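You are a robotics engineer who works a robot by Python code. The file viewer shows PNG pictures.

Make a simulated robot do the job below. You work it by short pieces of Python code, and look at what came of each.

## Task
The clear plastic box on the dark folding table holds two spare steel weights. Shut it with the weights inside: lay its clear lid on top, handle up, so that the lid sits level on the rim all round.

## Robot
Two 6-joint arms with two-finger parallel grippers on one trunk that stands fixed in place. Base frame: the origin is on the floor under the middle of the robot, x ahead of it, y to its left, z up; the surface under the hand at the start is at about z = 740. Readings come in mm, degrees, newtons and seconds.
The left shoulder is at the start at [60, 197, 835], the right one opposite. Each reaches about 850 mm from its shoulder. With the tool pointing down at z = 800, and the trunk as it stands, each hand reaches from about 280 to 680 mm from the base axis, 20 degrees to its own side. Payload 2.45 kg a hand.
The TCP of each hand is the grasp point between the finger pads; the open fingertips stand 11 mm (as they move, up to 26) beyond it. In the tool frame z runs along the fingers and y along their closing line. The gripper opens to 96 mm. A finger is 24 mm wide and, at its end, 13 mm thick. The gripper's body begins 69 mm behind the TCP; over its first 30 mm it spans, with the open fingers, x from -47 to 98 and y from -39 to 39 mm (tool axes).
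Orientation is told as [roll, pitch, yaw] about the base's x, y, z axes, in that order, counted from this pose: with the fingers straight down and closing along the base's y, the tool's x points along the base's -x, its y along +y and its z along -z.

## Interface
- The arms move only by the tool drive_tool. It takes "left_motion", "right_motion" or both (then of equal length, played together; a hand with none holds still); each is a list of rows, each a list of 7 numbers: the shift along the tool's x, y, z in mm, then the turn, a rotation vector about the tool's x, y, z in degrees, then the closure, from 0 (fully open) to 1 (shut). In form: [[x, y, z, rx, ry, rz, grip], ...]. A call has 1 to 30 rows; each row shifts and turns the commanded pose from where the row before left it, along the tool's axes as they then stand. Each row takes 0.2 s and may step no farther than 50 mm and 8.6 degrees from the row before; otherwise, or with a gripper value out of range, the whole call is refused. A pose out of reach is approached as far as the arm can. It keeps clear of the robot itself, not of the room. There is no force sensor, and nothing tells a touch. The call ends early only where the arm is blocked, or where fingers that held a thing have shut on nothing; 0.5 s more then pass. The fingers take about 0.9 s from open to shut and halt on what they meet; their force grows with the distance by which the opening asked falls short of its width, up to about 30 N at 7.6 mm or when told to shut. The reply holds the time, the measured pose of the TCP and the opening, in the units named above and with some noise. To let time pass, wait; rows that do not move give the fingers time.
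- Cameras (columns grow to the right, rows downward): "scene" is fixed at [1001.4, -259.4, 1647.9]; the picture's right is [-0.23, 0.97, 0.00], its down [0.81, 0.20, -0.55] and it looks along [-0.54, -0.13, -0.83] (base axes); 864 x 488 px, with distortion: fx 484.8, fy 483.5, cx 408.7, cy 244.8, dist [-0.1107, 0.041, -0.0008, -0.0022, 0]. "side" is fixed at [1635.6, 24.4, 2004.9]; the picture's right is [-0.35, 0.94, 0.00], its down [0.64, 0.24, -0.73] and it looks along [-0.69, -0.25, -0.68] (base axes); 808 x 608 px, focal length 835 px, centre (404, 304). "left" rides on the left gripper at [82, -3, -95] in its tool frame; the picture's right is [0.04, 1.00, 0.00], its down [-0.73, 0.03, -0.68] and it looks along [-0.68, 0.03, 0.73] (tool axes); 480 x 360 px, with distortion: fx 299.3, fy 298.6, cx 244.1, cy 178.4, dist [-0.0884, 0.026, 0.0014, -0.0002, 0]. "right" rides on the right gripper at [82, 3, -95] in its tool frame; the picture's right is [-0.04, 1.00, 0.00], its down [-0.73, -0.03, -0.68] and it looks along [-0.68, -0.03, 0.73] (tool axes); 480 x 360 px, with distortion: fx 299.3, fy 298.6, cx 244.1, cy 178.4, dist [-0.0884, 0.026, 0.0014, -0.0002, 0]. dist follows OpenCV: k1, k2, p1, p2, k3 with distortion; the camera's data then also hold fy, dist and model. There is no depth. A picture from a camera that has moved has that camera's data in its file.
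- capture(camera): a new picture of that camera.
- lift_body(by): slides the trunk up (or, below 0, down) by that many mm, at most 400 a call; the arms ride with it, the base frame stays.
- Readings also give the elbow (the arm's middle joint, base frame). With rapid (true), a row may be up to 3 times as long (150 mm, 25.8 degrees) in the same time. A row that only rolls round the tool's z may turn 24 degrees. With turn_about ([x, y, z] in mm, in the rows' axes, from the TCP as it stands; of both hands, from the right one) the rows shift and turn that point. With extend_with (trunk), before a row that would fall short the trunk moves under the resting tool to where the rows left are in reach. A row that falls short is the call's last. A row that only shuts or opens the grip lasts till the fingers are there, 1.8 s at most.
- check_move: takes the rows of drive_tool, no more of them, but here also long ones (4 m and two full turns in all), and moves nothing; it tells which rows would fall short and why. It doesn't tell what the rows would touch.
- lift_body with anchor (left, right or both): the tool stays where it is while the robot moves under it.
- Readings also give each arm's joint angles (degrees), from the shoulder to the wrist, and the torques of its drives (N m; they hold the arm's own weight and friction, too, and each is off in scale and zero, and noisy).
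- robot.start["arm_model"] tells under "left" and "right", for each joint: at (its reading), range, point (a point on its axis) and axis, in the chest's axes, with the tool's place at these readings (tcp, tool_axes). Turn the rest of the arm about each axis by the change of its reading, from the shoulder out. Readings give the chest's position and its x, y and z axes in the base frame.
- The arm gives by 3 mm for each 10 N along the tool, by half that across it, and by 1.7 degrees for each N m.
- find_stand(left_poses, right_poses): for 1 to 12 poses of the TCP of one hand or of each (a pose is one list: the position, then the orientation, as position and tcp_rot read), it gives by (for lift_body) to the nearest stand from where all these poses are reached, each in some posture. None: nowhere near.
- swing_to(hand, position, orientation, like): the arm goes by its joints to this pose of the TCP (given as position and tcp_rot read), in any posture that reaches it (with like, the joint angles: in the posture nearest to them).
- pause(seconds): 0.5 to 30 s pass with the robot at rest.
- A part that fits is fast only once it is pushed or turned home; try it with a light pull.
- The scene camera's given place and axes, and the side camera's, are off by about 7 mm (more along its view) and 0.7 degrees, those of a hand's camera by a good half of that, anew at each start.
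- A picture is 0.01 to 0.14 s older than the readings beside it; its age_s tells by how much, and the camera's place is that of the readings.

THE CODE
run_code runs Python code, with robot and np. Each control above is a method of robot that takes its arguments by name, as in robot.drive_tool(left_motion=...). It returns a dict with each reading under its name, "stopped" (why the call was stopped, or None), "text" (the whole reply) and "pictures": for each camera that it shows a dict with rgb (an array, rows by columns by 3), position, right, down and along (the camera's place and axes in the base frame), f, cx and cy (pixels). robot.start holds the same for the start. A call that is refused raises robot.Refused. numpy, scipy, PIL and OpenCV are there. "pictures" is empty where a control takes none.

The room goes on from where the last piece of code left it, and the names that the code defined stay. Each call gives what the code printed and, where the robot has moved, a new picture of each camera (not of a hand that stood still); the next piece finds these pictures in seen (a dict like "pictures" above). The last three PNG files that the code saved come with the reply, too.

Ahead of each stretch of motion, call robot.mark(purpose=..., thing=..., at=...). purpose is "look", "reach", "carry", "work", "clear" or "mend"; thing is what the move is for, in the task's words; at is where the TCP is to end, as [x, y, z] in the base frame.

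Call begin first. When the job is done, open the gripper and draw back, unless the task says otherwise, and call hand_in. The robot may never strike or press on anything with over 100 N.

Request:
begin()

```text
The code runs in /workdir/runs/start0.
time_s: 0.0
left_position: [438.8, -6.7, 1009.6]
left_tcp_rot: [0.0, 0.0, 0.1]
left_grip_width: 96.1
left_joint angles: [-41.0, 34.2, 0.0, 53.7, -15.5, 104.9, 38.6]
left_joint torques: [-4.52, -12.67, 0.81, -5.23, 0.1, 0.09, -0.01]
left_elbow: [224.7, 151.4, 1124.1]
right_position: [343.2, -454.9, 1054.7]
right_tcp_rot: [0.0, 0.1, 0.1]
right_grip_width: 95.7
right_joint angles: [17.6, 5.6, 0.0, 54.3, -20.7, 112.5, -26.9]
right_joint torques: [-2.48, -10.16, -0.29, -5.51, -0.04, 0.0, 0.02]
right_elbow: [125.2, -330.7, 1137.5]
trunk travel left (down, up): [-310.0, 280.0]
chest position: [-0.0, 0.4, 834.5]
chest axes: [[1.0, 0.0, -0.0005], [0.0, 1.0, 0.0], [0.0005, 0.0, 1.0]]
at 0 s; pictures: scene, right, left, side
```

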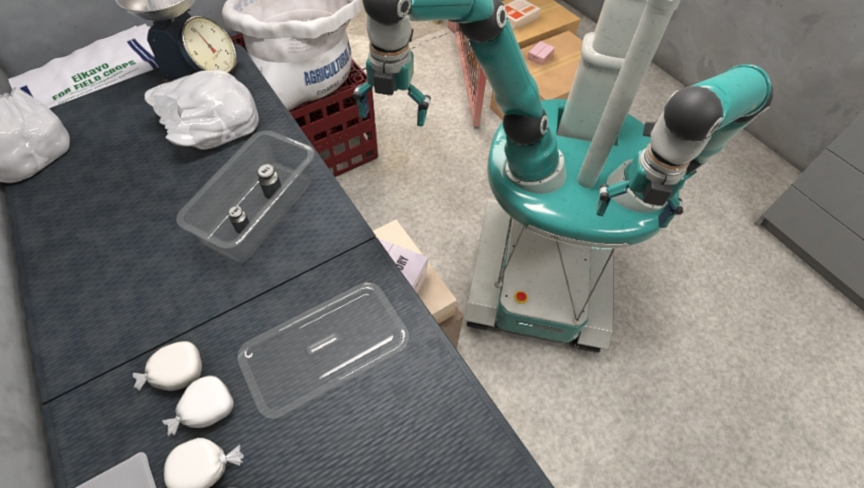

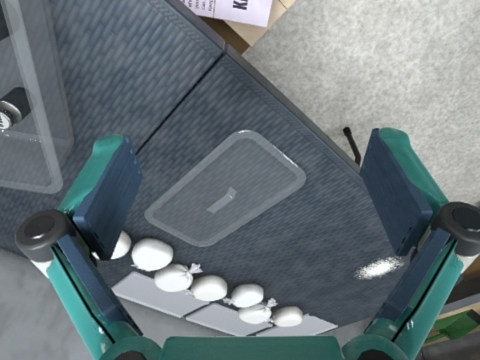

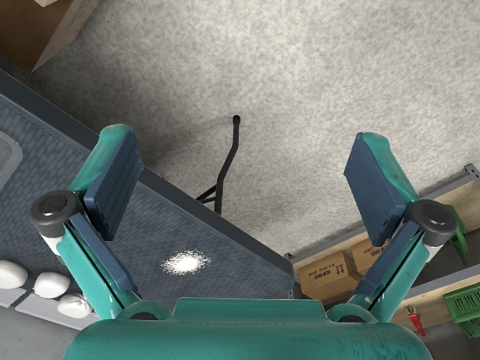

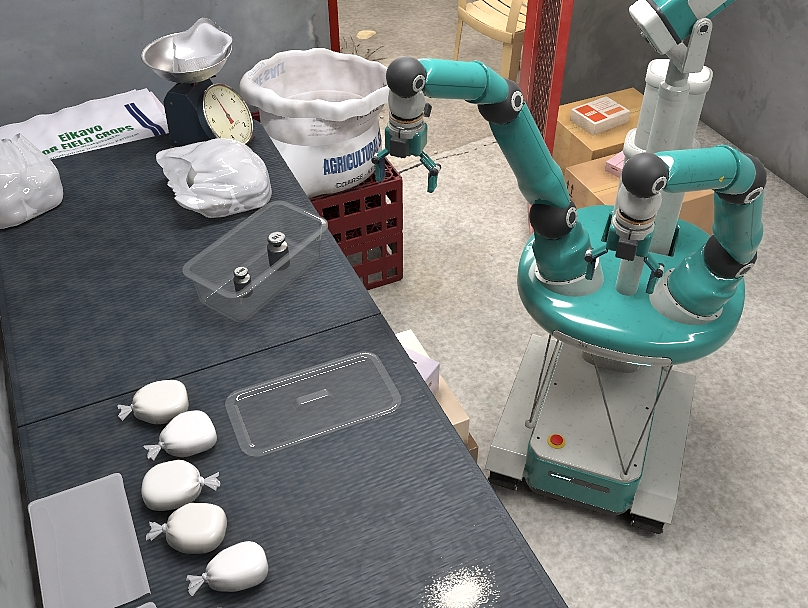

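```python
import cv2, json
from PIL import Image
S=robot.start
print(S.keys())
P0=S['pictures']
for k,v in P0.items():
    print(k,{a:(b if a!='rgb' else b.shape) for a,b in v.items()})
print(S['arm_model'])
def crop(pic,x0,y0,x1,y1,s,name):
    im=pic['rgb'][y0:y1,x0:x1]
    im=cv2.resize(im,None,fx=s,fy=s,interpolation=cv2.INTER_CUBIC)
    Image.fromarray(im).save(name)
crop(P0['scene'],160,115,340,275,6,'a.png')
crop(P0['scene'],225,270,425,430,6,'b.png')
crop(P0['side'],170,185,345,335,6,'c.png')
```

```text
dict_keys(['stopped', 'text', 'time_s', 'left_position', 'left_tcp_rot', 'left_grip_width', 'left_joint angles', 'left_joint torques', 'left_elbow', 'right_position', 'right_tcp_rot', 'right_grip_width', 'right_joint angles', 'right_joint torques', 'right_elbow', 'trunk travel left (down, up)', 'chest position', 'chest axes', 'pictures', 'arm_model'])
scene {'position': array([1001.4, -259.4, 1647.9]), 'right': array([-0.2347,  0.9721,  0.    ]), 'down': array([ 0.8111,  0.1958, -0.5512]), 'along': array([-0.5358, -0.1293, -0.8344]), 'f': 484.8, 'cx': 408.7, 'cy': 244.8, 'fy': 483.5, 'dist': array([-0.1107,  0.041 , -0.0008, -0.0022,  0.    ]), 'model': 'radial', 'age_s': 0.107, 'rgb': (488, 864, 3)}
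right {'position': array([ 261.5, -450.4, 1150.5]), 'right': array([ 4.000e-02,  9.992e-01, -4.000e-04]), 'down': array([ 0.734 , -0.0292,  0.6785]), 'along': array([ 0.678 , -0.0274, -0.7346]), 'f': 299.3, 'cx': 244.1, 'cy': 178.4, 'fy': 298.6, 'dist': array([-0.0884,  0.026 ,  0.0014, -0.0002,  0.    ]), 'model': 'radial', 'age_s': 0.089, 'rgb': (360, 480, 3)}
left {'position': array([ 357.1,  -12.1, 1104.7]), 'right': array([-0.039 ,  0.9992, -0.0019]), 'down': array([0.7331, 0.0299, 0.6794]), 'along': array([ 0.6789,  0.0252, -0.7337]), 'f': 299.3, 'cx': 244.1, 'cy': 178.4, 'fy': 298.6, 'dist': array([-0.0884,  0.026 ,  0.0014, -0.0002,  0.    ]), 'model': 'radial', 'age_s': 0.107, 'rgb': (360, 480, 3)}
side {'position': array([1635.6,   24.4, 2004.9]), 'right': array([-0.3472,  0.9378,  0.    ]), 'down': array([ 0.6372,  0.236 , -0.7337]), 'along': array([-0.688 , -0.2548, -0.6795]), 'f': 835.2, 'cx': 404.0, 'cy': 304.0, 'age_s': 0.086, 'rgb': (608, 808, 3)}
{'left': {'at': [-41.02, 34.19, 0.0, 53.68, -15.48, 104.94, 38.64], 'range': [[-129.0, 129.0], [-84.0, 118.0], [0.0, 0.0], [2.0, 147.0], [-164.0, 164.0], [-115.0, 115.0], [-172.0, 172.0]], 'point': [[59.7, 143.0, -147.0], [59.6, 197.2, 1.5], [102.2, 190.9, 92.3], [223.6, 151.3, 292.0], [291.4, 109.2, 348.7], [437.6, -7.8, 399.2], [437.7, -7.9, 329.2]], 'axis': [[-0.0004, 0.3429, 0.9394], [0.6564, 0.7088, -0.2584], [0.0, 0.0, 0.0], [0.6564, 0.7088, -0.2584], [-0.7539, 0.6033, -0.2602], [0.625, 0.7806, -0.0007], [-0.0015, 0.0021, 1.0]], 'slides': [False, False, False, False, False, False, False], 'tcp': [437.9, -8.3, 177.6], 'tool_axes': [[-1.0, 0.0006, -0.0015], [0.0006, 1.0, -0.0021], [0.0015, -0.0021, -1.0]]}, 'right': {'at': [17.6, 5.58, 0.0, 54.26, -20.7, 112.47, -26.88], 'range': [[-129.0, 129.0], [-84.0, 118.0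], [0.0, 0.0], [2.0, 147.0], [-164.0, 164.0], [-115.0, 115.0], [-172.0, 172.0]], 'point': [[59.7, -142.9, -147.0], [59.6, -197.2, 1.5], [68.9, -234.2, 94.4], [124.2, -329.5, 304.3], [182.4, -373.1, 369.9], [342.2, -454.1, 444.1], [342.2, -454.1, 374.1]], 'axis': [[0.0004, 0.3429, -0.9394], [0.3023, 0.8954, 0.327], [0.0, 0.0, 0.0], [0.3023, 0.8954, 0.327], [0.824, -0.4179, 0.3826], [0.4522, 0.8919, 0.0004], [0.0006, 0.0001, -1.0]], 'slides': [False, False, False, False, False, False, False], 'tcp': [342.3, -454.1, 222.5], 'tool_axes': [[-1.0, 0.0, -0.0006], [0.0, 1.0, 0.0001], [0.0006, 0.0001, -1.0]]}}
at 0 s; pictures: a.png, b.png, c.png
```

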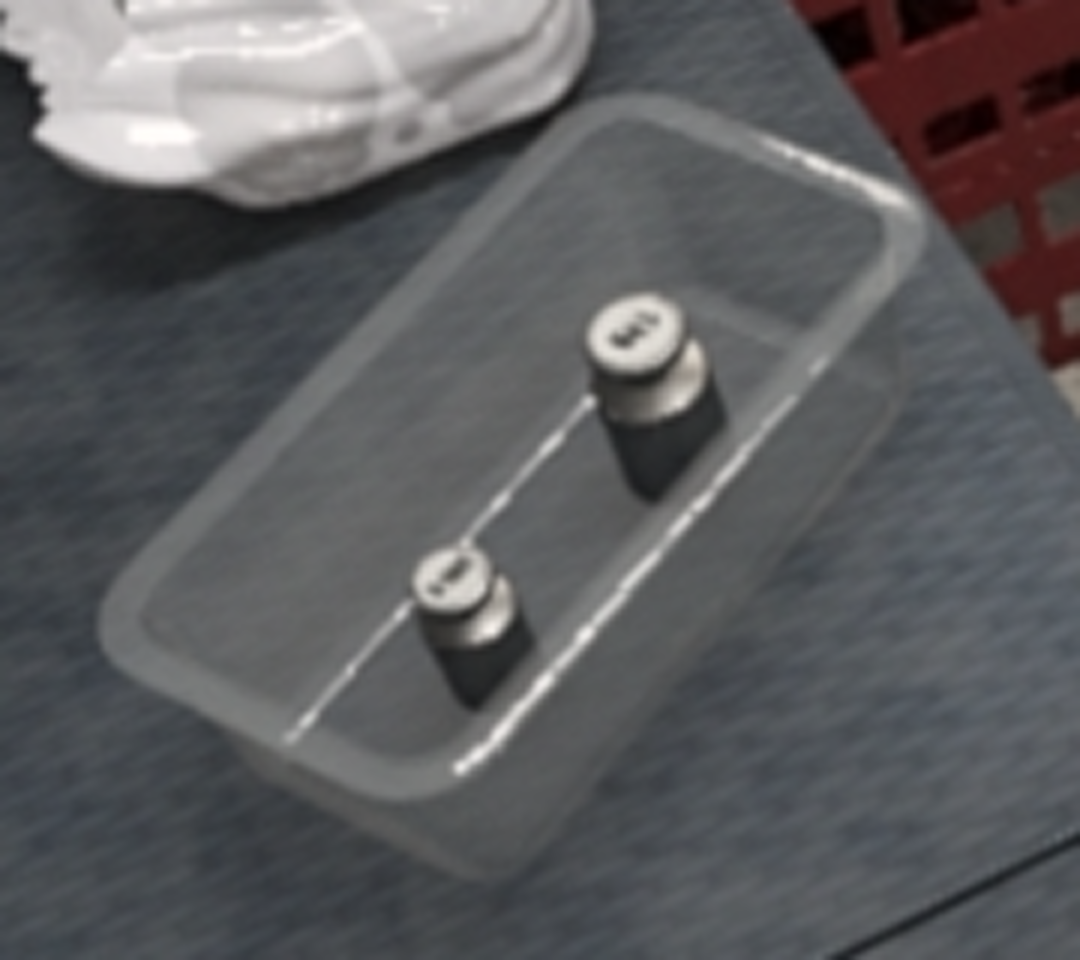

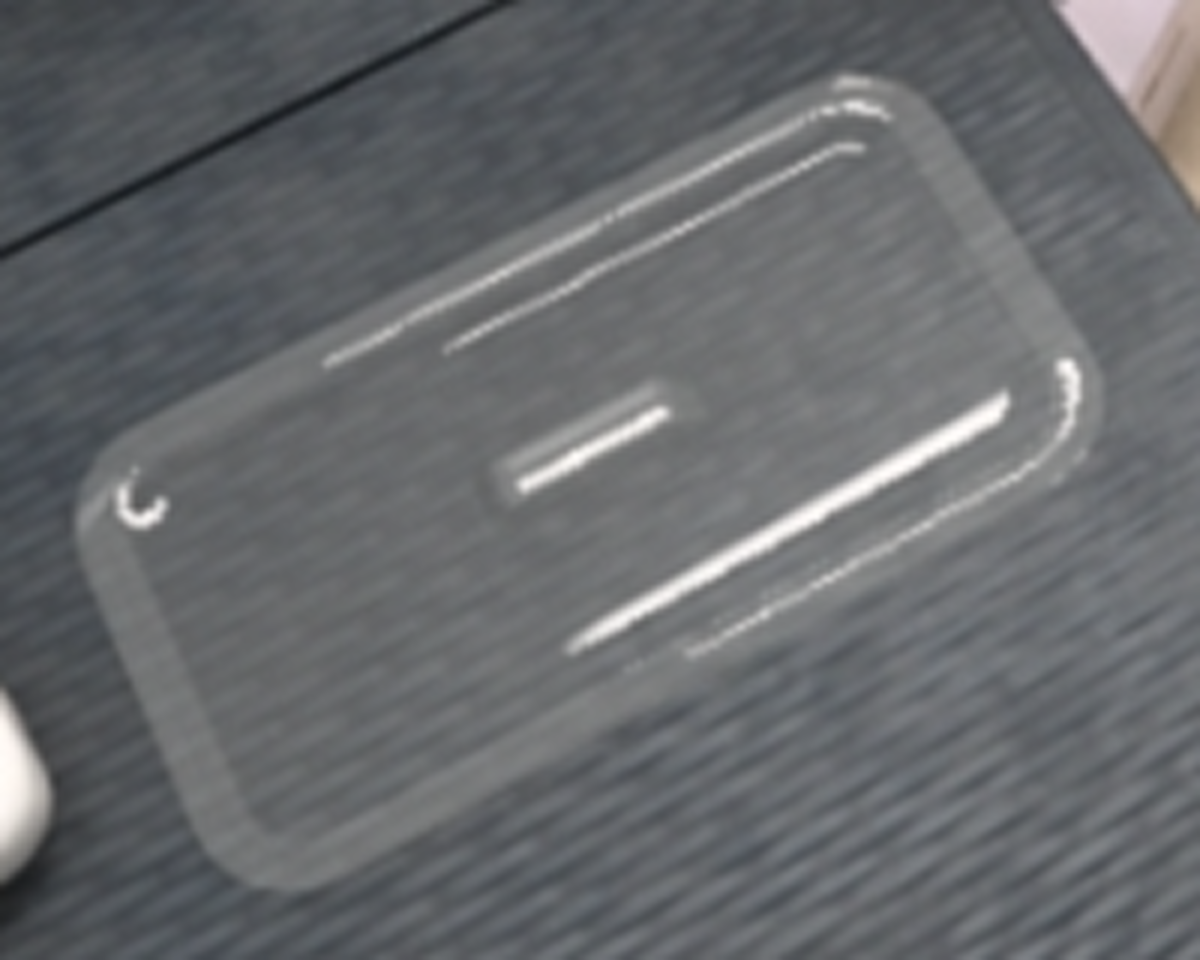

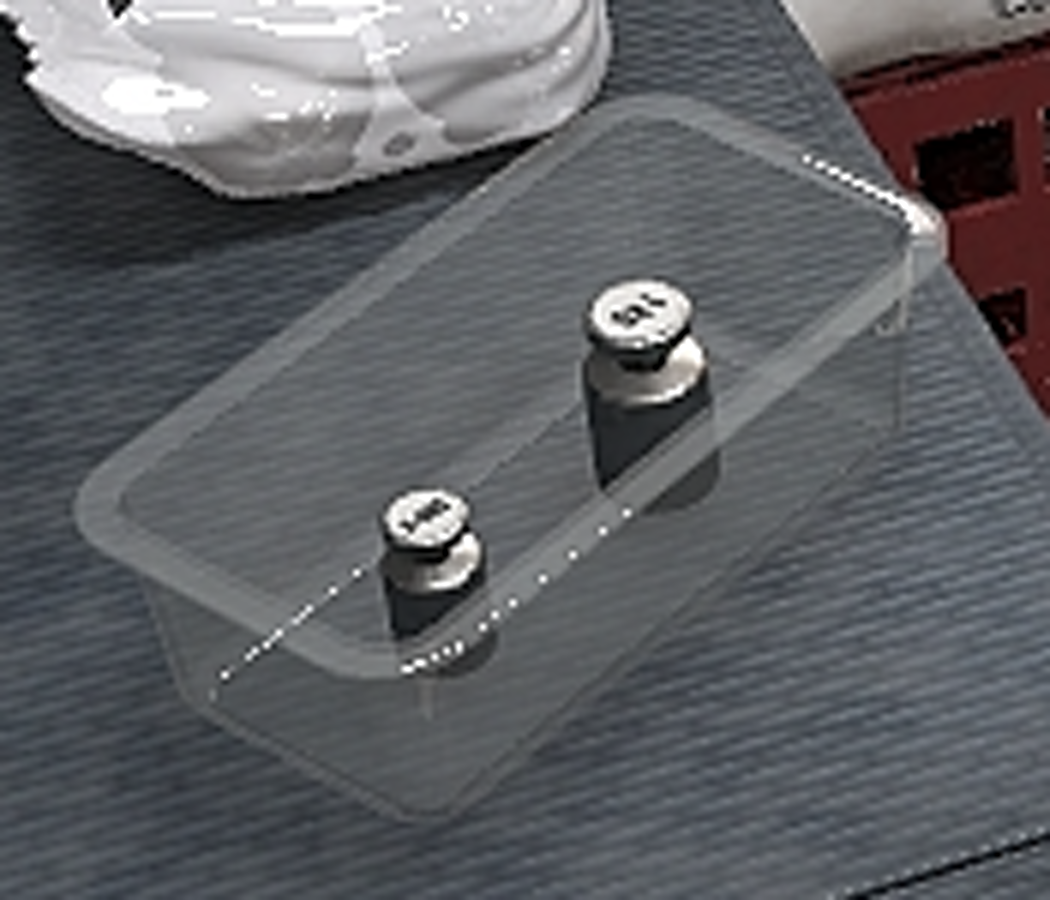

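```python
def avgcap(cam,n=8):
    ims=[];ps=[]
    for i in range(n):
        r=robot.capture(camera=cam)
        p=r['pictures'][cam]
        ims.append(p['rgb'].astype(np.float32));ps.append(p)
    q=dict(ps[-1]); q['rgbf']=np.mean(ims,0); q['rgb']=np.clip(q['rgbf']+.5,0,255).astype(np.uint8)
    for k in ['position','right','down','along']:
        q[k]=np.mean([np.array(p[k]) for p in ps],0)
    return q
A0={c:avgcap(c) for c in ['scene','side','right','left']}
crop(A0['side'],215,335,415,470,6,'a.png')
crop(A0['right'],130,115,320,260,6,'b.png')
crop(A0['right'],0,0,140,220,5,'c.png')
```

```text
at 0 s; pictures: a.png, b.png, c.png
```

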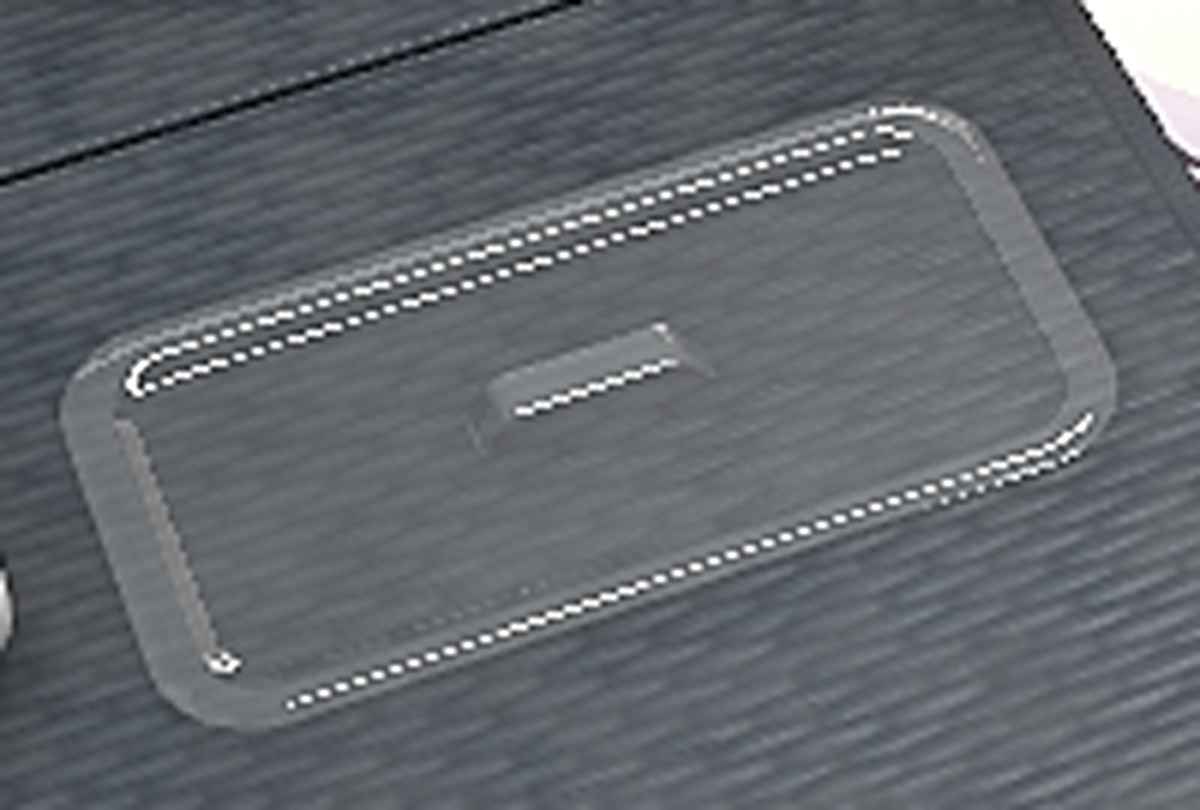

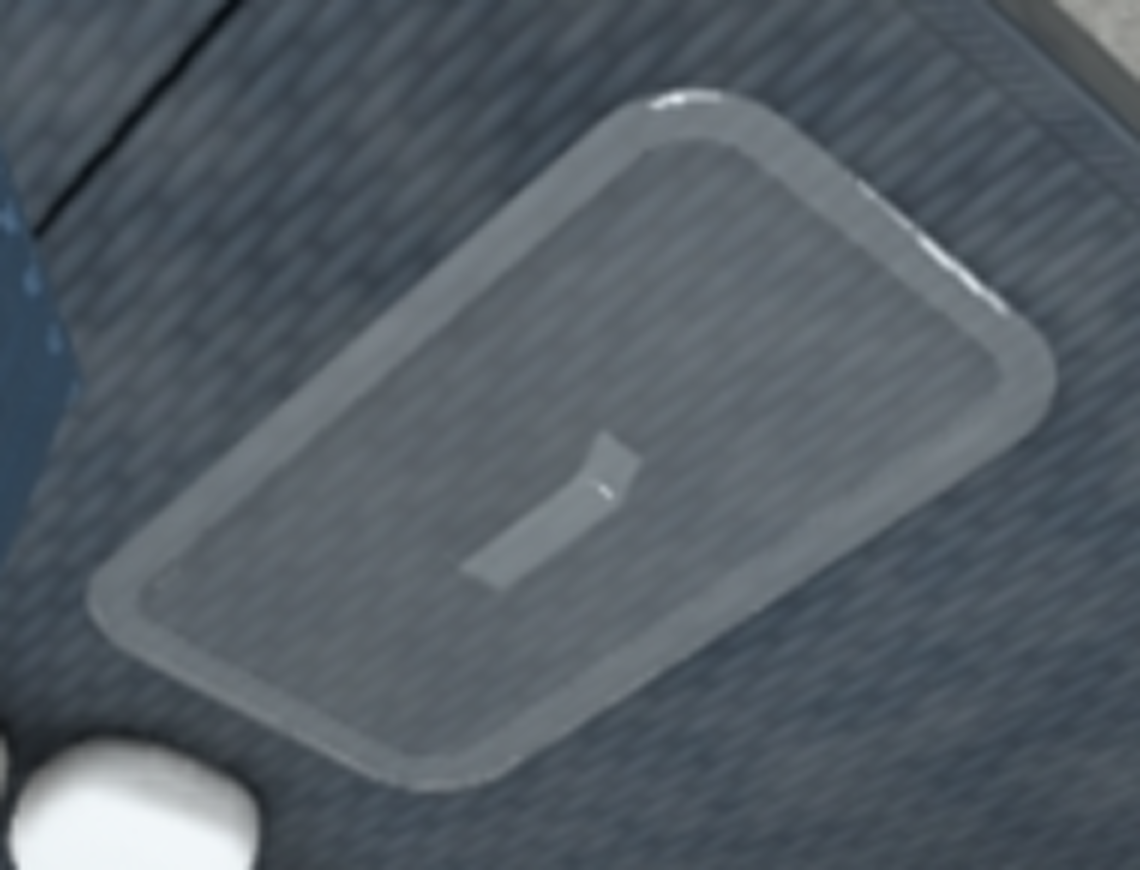

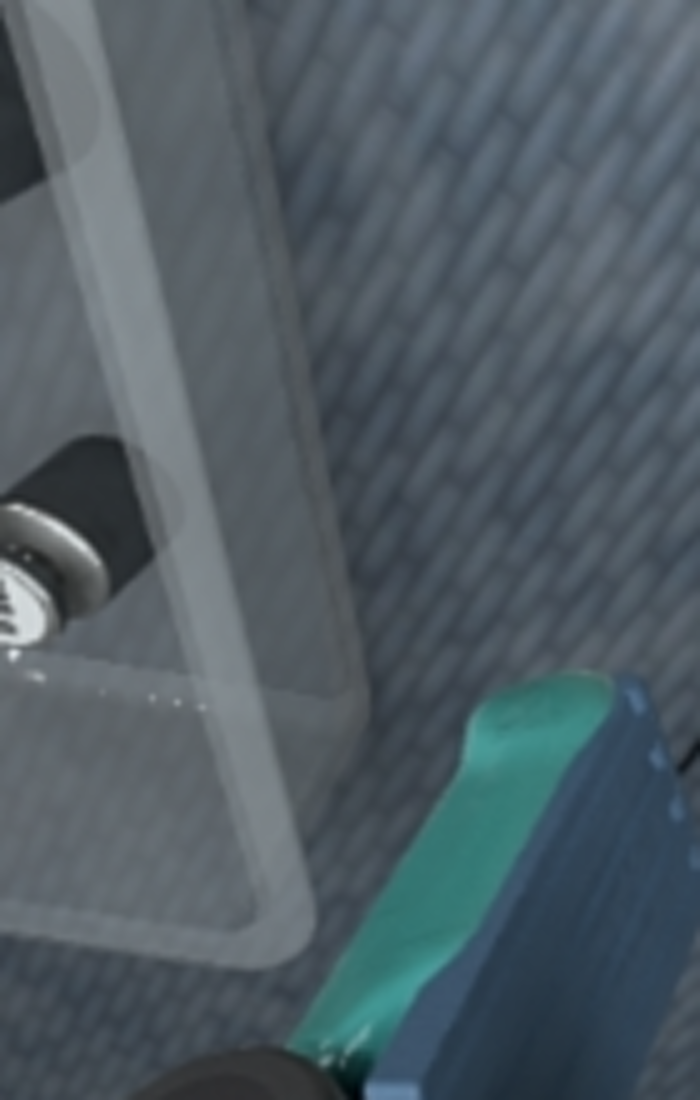

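```python
from scipy.optimize import least_squares
from scipy.spatial.transform import Rotation as Rot
from scipy import ndimage as ndi
def Kd(p):
    K=np.array([[p['f'],0,p['cx']],[0,p.get('fy',p['f']),p['cy']],[0,0,1.]])
    return K,np.array(p.get('dist',np.zeros(5)),float)
def Rc(p):
    R=np.array([p['right'],p['down'],p['along']],float)
    u,s,vt=np.linalg.svd(R); return u@vt
def proj(p,X):
    X=np.atleast_2d(np.array(X,float)); K,d=Kd(p)
    c=(X-p['position'])@Rc(p).T
    x=c[:,0]/c[:,2];y=c[:,1]/c[:,2];r2=x*x+y*y
    k=1+d[0]*r2+d[1]*r2**2+d[4]*r2**3
    xd=x*k+2*d[2]*x*y+d[3]*(r2+2*x*x); yd=y*k+d[2]*(r2+2*y*y)+2*d[3]*x*y
    return np.c_[K[0,0]*xd+K[0,2],K[1,1]*yd+K[1,2]]
def ray(p,uv):
    uv=np.atleast_2d(np.array(uv,float));K,d=Kd(p)
    n=cv2.undistortPointsIter(uv.reshape(-1,1,2),K,d,None,None,(cv2.TERM_CRITERIA_COUNT|cv2.TERM_CRITERIA_EPS,50,1e-9)).reshape(-1,2)
    v=np.c_[n,np.ones(len(n))]@Rc(p)
    return v/np.linalg.norm(v,axis=1)[:,None]
def onz(p,uv,z):
    v=ray(p,uv);t=(z-p['position'][2])/v[:,2]
    return p['position']+v*t[:,None]
def tri(obs):
    A=np.zeros((3,3));b=np.zeros(3)
    for p,uv in obs:
        v=ray(p,uv)[0];M=np.eye(3)-np.outer(v,v);A+=M;b+=M@p['position']
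    X=np.linalg.solve(A,b)
    return X,[np.round(proj(p,X)[0]-uv,2) for p,uv in obs]
def cp(x0,y0,s,u,v): return np.array([x0+(u+.5)/s-.5,y0+(v+.5)/s-.5])
np.set_printoptions(precision=2,suppress=True)
sc,sd,rt=A0['scene'],A0['side'],A0['right']
print('w1',tri([(sc,cp(160,115,6,635,331)),(sd,cp(170,185,6,640,311))]))
print('w2',tri([(sc,cp(160,115,6,451,578)),(sd,cp(170,185,6,425,518))]))
print('handle',tri([(sc,cp(225,270,6,585,437)),(sd,cp(215,335,6,585,370)),(rt,cp(130,115,6,545,532))]))
print('handle',tri([(sc,cp(225,270,6,585,437)),(rt,cp(130,115,6,545,532))]))
print('handle',tri([(sd,cp(215,335,6,585,370)),(rt,cp(130,115,6,545,532))]))
def ortho(p,z,x0,x1,y0,y1,s=2):
    # picture right = +y, picture down = +x
    xs=np.arange(x0,x1,1/s);ys=np.arange(y0,y1,1/s)
    Y,X=np.meshgrid(ys,xs)
    uv=proj(p,np.c_[X.ravel(),Y.ravel(),np.full(X.size,z)]).astype(np.float32)
    return cv2.remap(p['rgb'],uv[:,0].reshape(X.shape),uv[:,1].reshape(X.shape),cv2.INTER_CUBIC)
for n,p in zip('abc',[sc,sd,rt]):
    Image.fromarray(ortho(p,745,250,900,-1000,-200,1.4)).save(n+'.png')
```

```text
w1 (array([ 394.34, -725.28,  882.67]), [array([-2.22, -0.58]), array([2.07, 0.82])])
w2 (array([ 489.96, -764.89,  848.41]), [array([-2.74, -0.85]), array([2.51, 1.2 ])])
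handle (array([ 689.45, -513.5 ,  758.03]), [array([-2.21, -2.07]), array([2.08, 2.23]), array([0.08, 0.69])])
handle (array([ 691.08, -511.62,  753.91]), [array([-1.24, -0.3 ]), array([ 1.24, -0.33])])
handle (array([ 687.1 , -516.03,  759.6 ]), [array([1.36, 0.5 ]), array([-1.38,  0.5 ])])
at 0 s; pictures: a.png, b.png, c.png
```

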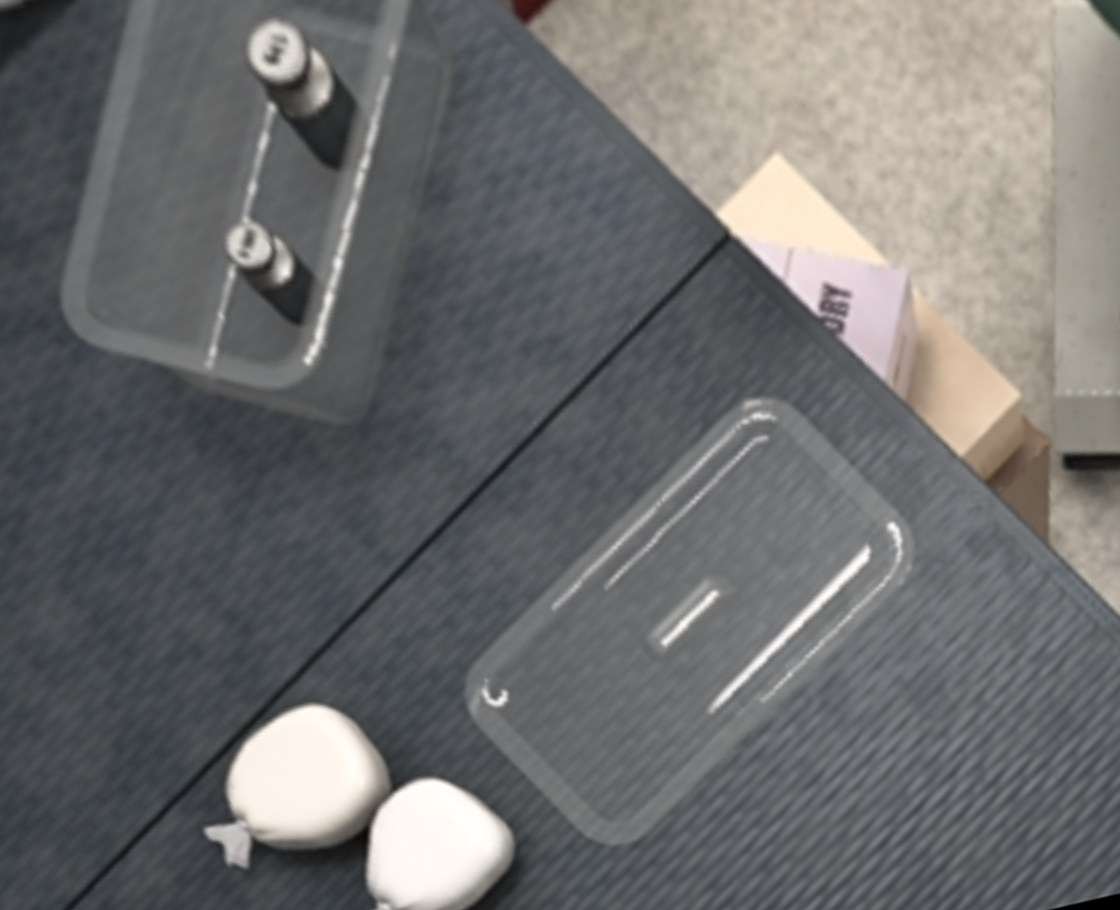

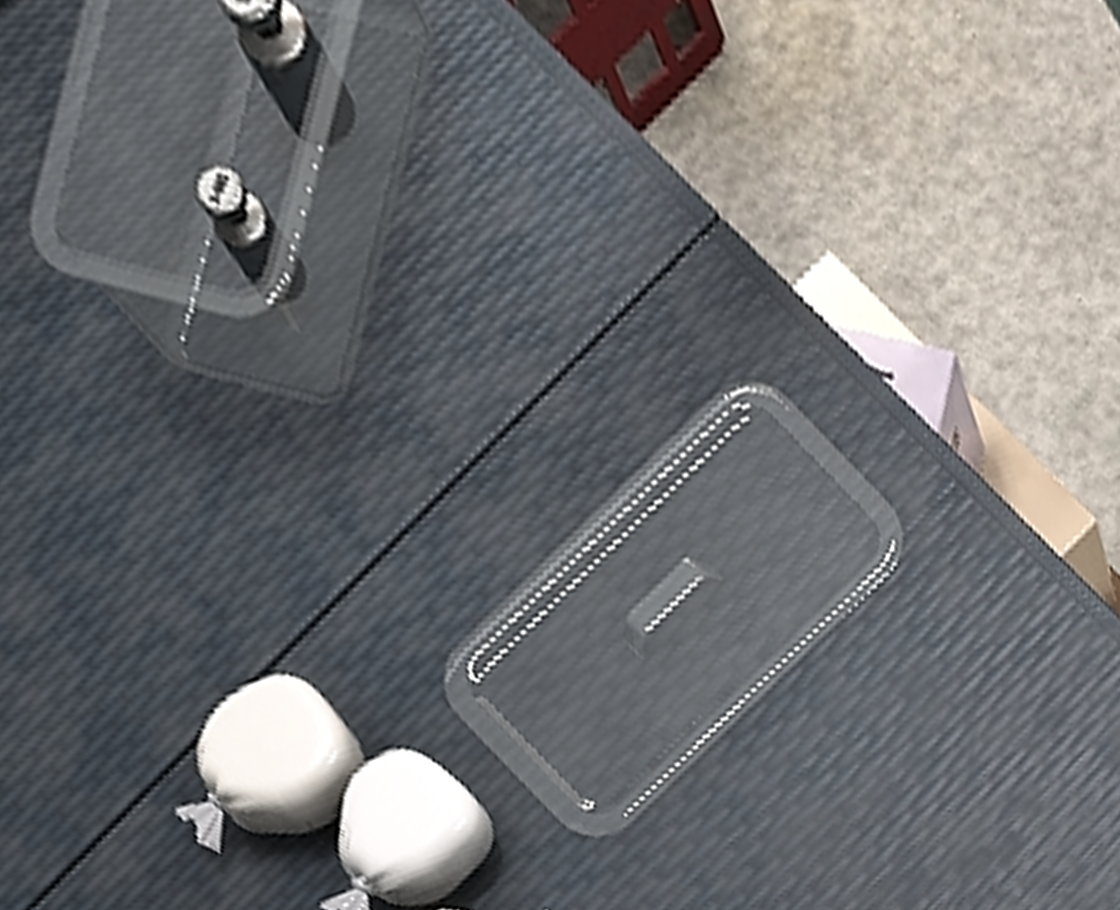

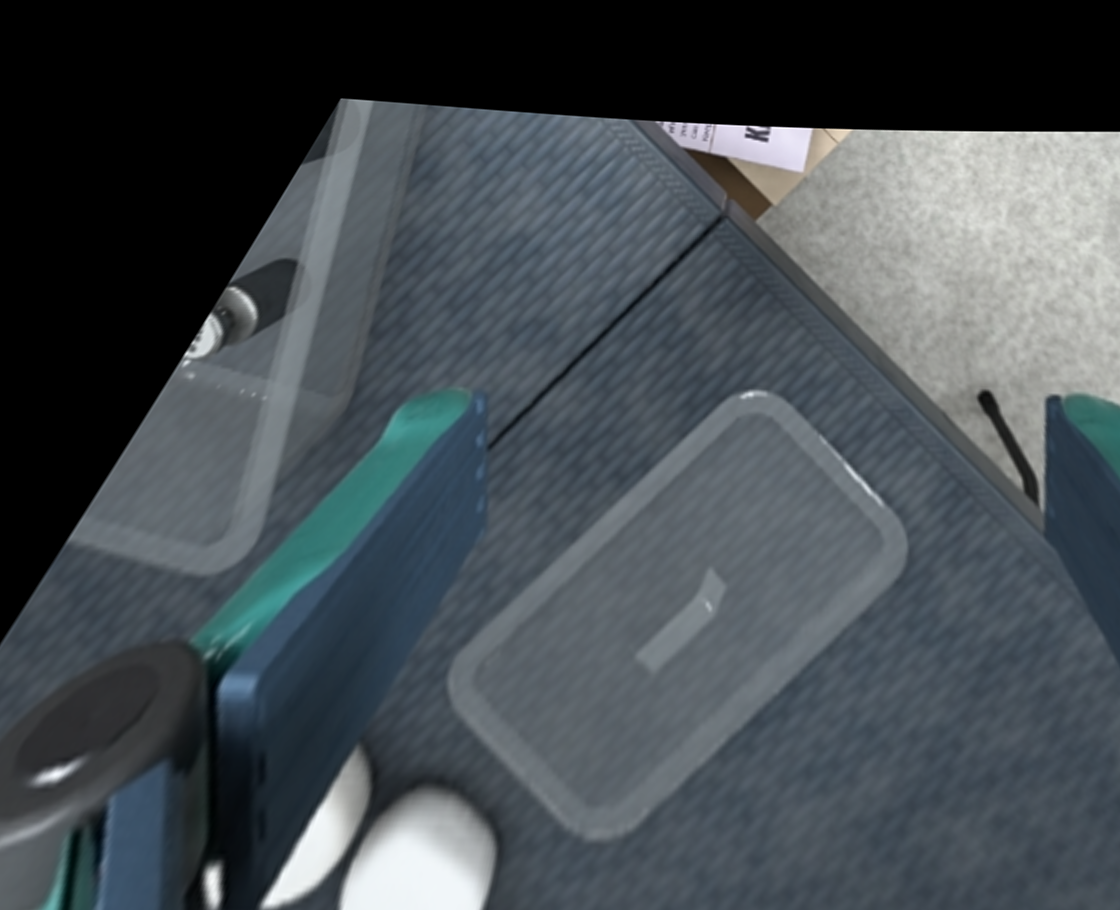

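```python
def rrect(L,W,r,step=6):
    pts=[];nr=[]
    a,b=L/2-r,W/2-r
    cs=[(a,b),(-a,b),(-a,-b),(a,-b)]
    for i,c in enumerate(cs):
        for t in np.linspace(0,90,7)[1:-1]:
            an=np.radians(90*i+t);n=np.array([np.cos(an),np.sin(an)]);pts.append(c+r*n);nr.append(n)
        an=np.radians(90*i+90);n=np.array([np.cos(an),np.sin(an)]);c2=np.array(cs[(i+1)%4])
        m=40 if i%2==0 else 20
        for t in np.linspace(0,1,m):
            pts.append(np.array(c)*(1-t)+c2*t+r*n);nr.append(n)
    return np.array(pts),np.array(nr)
def Rz(d):
    c,s=np.cos(np.radians(d)),np.sin(np.radians(d));return np.array([[c,-s,0],[s,c,0],[0,0,1.]])
def place(m):
    x,y,z,yaw,L,W,r=m
    p,n=rrect(L,W,r)
    R=Rz(yaw)
    return np.c_[p,np.zeros(len(p))]@R.T+[x,y,z],np.c_[n,np.zeros(len(p))]@R.T
def sdf(m,X):
    x,y,z,yaw,L,W,r=m
    q=np.abs(((X-[x,y,z])@Rz(yaw))[:,:2])-[L/2-r,W/2-r]
    return np.linalg.norm(np.maximum(q,0),axis=1)+np.minimum(q.max(1),0)-r
def gray(p): return p.get('rgbf',p['rgb'].astype(np.float32)).mean(2)
def edges(p,X,N,rng=4,sign=-1,thr=3,cap=150):
    g=np.minimum(gray(p),cap)
    uv=proj(p,X);T=np.cross([0,0,1.],N);t=proj(p,X+T)-uv;t/=np.linalg.norm(t,axis=1)[:,None]
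    n=np.c_[t[:,1],-t[:,0]];o=proj(p,X+N)-uv;n*=np.sign((n*o).sum(1))[:,None]
    ss=np.arange(-rng-1,rng+1.01,.1);out=[];idx=[]
    H,Wd=g.shape
    dep=(X-p['position'])@p['along']
    cc=(X-p['position'])@Rc(p).T
    for i in range(len(X)):
        if dep[i]<10 or np.hypot(cc[i,0],cc[i,1])/dep[i]>1.2 or not(3<uv[i,0]<Wd-4 and 3<uv[i,1]<H-4):continue
        pr=0
        for k in(-1.5,-.75,0,.75,1.5):
            q=uv[i]+ss[:,None]*n[i]+k*t[i]
            pr=pr+ndi.map_coordinates(g,[q[:,1],q[:,0]],order=1,mode='nearest')/5
        d=sign*ndi.gaussian_filter1d(pr,6,order=1)*10
        j=np.argmax(d[10:-10])+10
        if d[j]>thr and 10<j<len(d)-11: out.append(uv[i]+ss[j]*n[i]);idx.append(i)
    return np.array(out).reshape(-1,2),np.array(idx,int)
def show(p,box,s,name,curves=[],pts=[],gain=None):
    x0,y0,x1,y1=box
    im=p.get('rgbf',p['rgb'].astype(np.float32))[y0:y1,x0:x1]
    if gain: im=(im-gain[0])*255/(gain[1]-gain[0])
    im=np.clip(cv2.resize(im,None,fx=s,fy=s,interpolation=cv2.INTER_CUBIC),0,255).astype(np.uint8)
    cols=[(255,0,0),(0,255,0),(0,160,255),(255,255,0),(255,0,255)]
    f=lambda uv:((uv-[x0,y0]+.5)*s-.5)
    for i,c in enumerate(curves):
        c=np.array(c);cc=(c-p['position'])@Rc(p).T
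        ok=(cc[:,2]>5)&(np.hypot(cc[:,0],cc[:,1])<1.3*cc[:,2])
        q=f(proj(p,c))
        for j in range(len(q)):
            k=(j+1)%len(q)
            if ok[j] and ok[k]: cv2.line(im,tuple((q[j]*16).astype(int).tolist()),tuple((q[k]*16).astype(int).tolist()),cols[i%5],1,cv2.LINE_AA,4)
    for i,c in enumerate(pts):
        for q in f(np.array(c).reshape(-1,2)): cv2.circle(im,(int(round(q[0])),int(round(q[1]))),2,cols[(i+1)%5],-1)
    Image.fromarray(im).save(name)
def fit1(p,m,init=None,free=[0,1,3,4,5,6],rngs=(4,2.5,2)):
    m=np.array(m,float)
    def f(v,uv):
        mm=m.copy();mm[free]=v;return sdf(mm,onz(p,uv,mm[2]))
    if init is not None: m[free]=least_squares(f,m[free],args=(init,)).x
    for rg in rngs:
        uv,_=edges(p,*place(m),rng=rg)
        r=least_squares(f,m[free],args=(uv,),loss='cauchy',f_scale=.7);m[free]=r.x
    res=f(r.x,uv);k=np.abs(res)<1.6
    return m,uv[k],np.std(res[k])
E={}
for n,c,p,ctr,box in zip('abc',['scene','side','right'],[sc,sd,rt],[(694,-507),(685,-519),(689,-516)],[(225,270,425,430),(215,335,415,470),(130,115,320,260)]):
    m,uv,s=fit1(p,[*ctr,745,-45,325,176,28]);print(c,m,len(uv),s);E[c,'lid']=uv
    show(p,box,5,n+'.png',[place(m)[0]],[uv],gain=(40,170))
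```

```text
scene [ 693.44 -507.89  745.    -45.64  321.13  173.86   36.2 ] 135 0.4733012288341776
side [ 684.78 -519.37  745.    -45.92  326.74  177.37   37.32] 133 0.28307972903460393
right [ 689.46 -516.03  745.    -46.54  325.58  177.37   37.07] 140 0.2944070036827631
at 0 s; pictures: a.png, b.png, c.png
```

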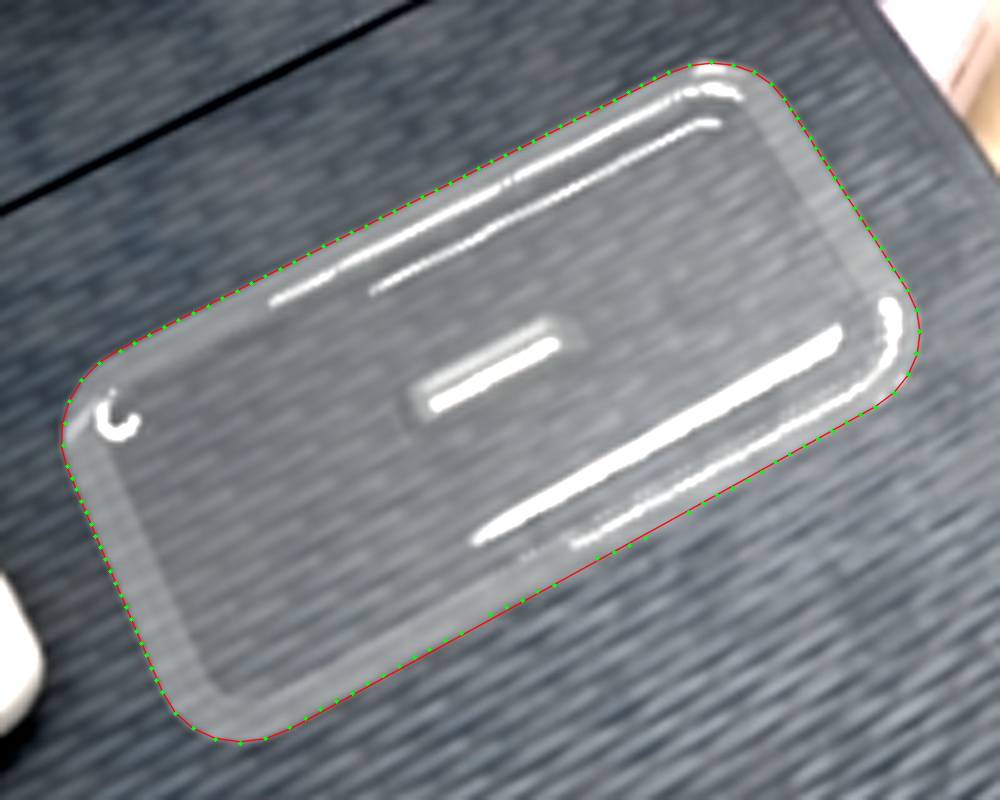

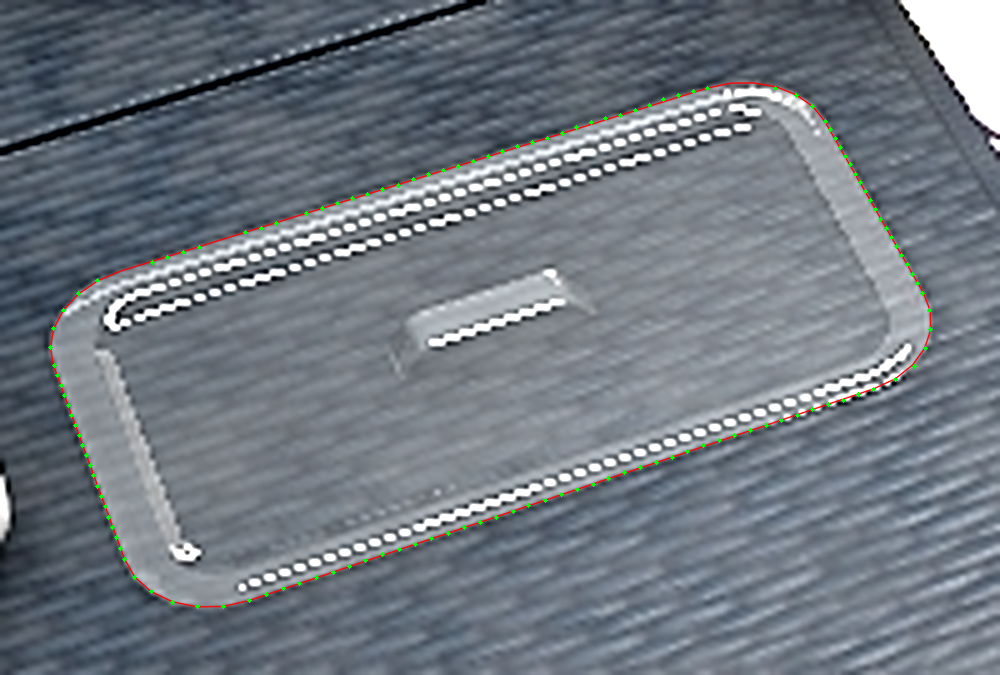

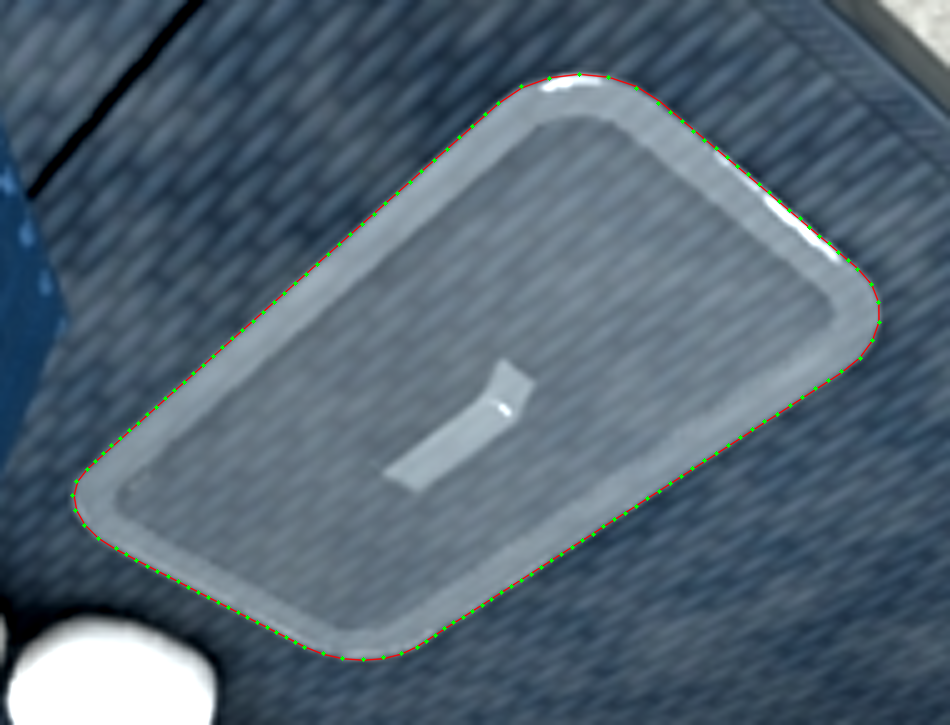

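```python
ini={'scene':[cp(160,115,6,*q) for q in [(98,630),(200,490),(400,272),(560,118),(640,92),(800,143),(928,225),(850,345),(700,520),(500,745),(400,802),(250,742),(150,692)]],
'side':[cp(170,185,6,*q) for q in [(74,510),(200,395),(400,250),(560,130),(650,92),(800,143),(946,235),(850,338),(700,460),(520,612),(380,680),(250,625),(150,570)]],
'right':[cp(0,0,5,*q) for q in [(92,10),(150,245),(220,515),(290,790),(316,915),(295,958),(240,969),(120,950),(10,932)]]}
for n,c,p,box in zip('abc',['scene','side','right'],[sc,sd,rt],[(160,115,340,275),(170,185,345,335),(0,0,140,220)]):
    m,uv,s=fit1(p,[435,-760,860,-12,325,176,36],init=np.array(ini[c]),free=[0,1,3,4,5,6] if c!='right' else [0,1,3,6],rngs=(2,1.5));print(c,m,len(uv),s);E[c,'box']=uv
    show(p,box,5,n+'.png',[place(m)[0]],[uv],gain=(40,170))
```

```text
scene [ 422.71 -756.29  860.    -13.9   313.07  168.41   35.08] 140 0.4241637742186039
side [ 411.59 -770.87  860.    -14.2   322.02  174.53   36.39] 130 0.32268990006298165
right [ 374.64 -762.46  860.    -14.63  325.    176.     32.74] 49 0.17015725615250243
at 0 s; pictures: a.png, b.png, c.png
```

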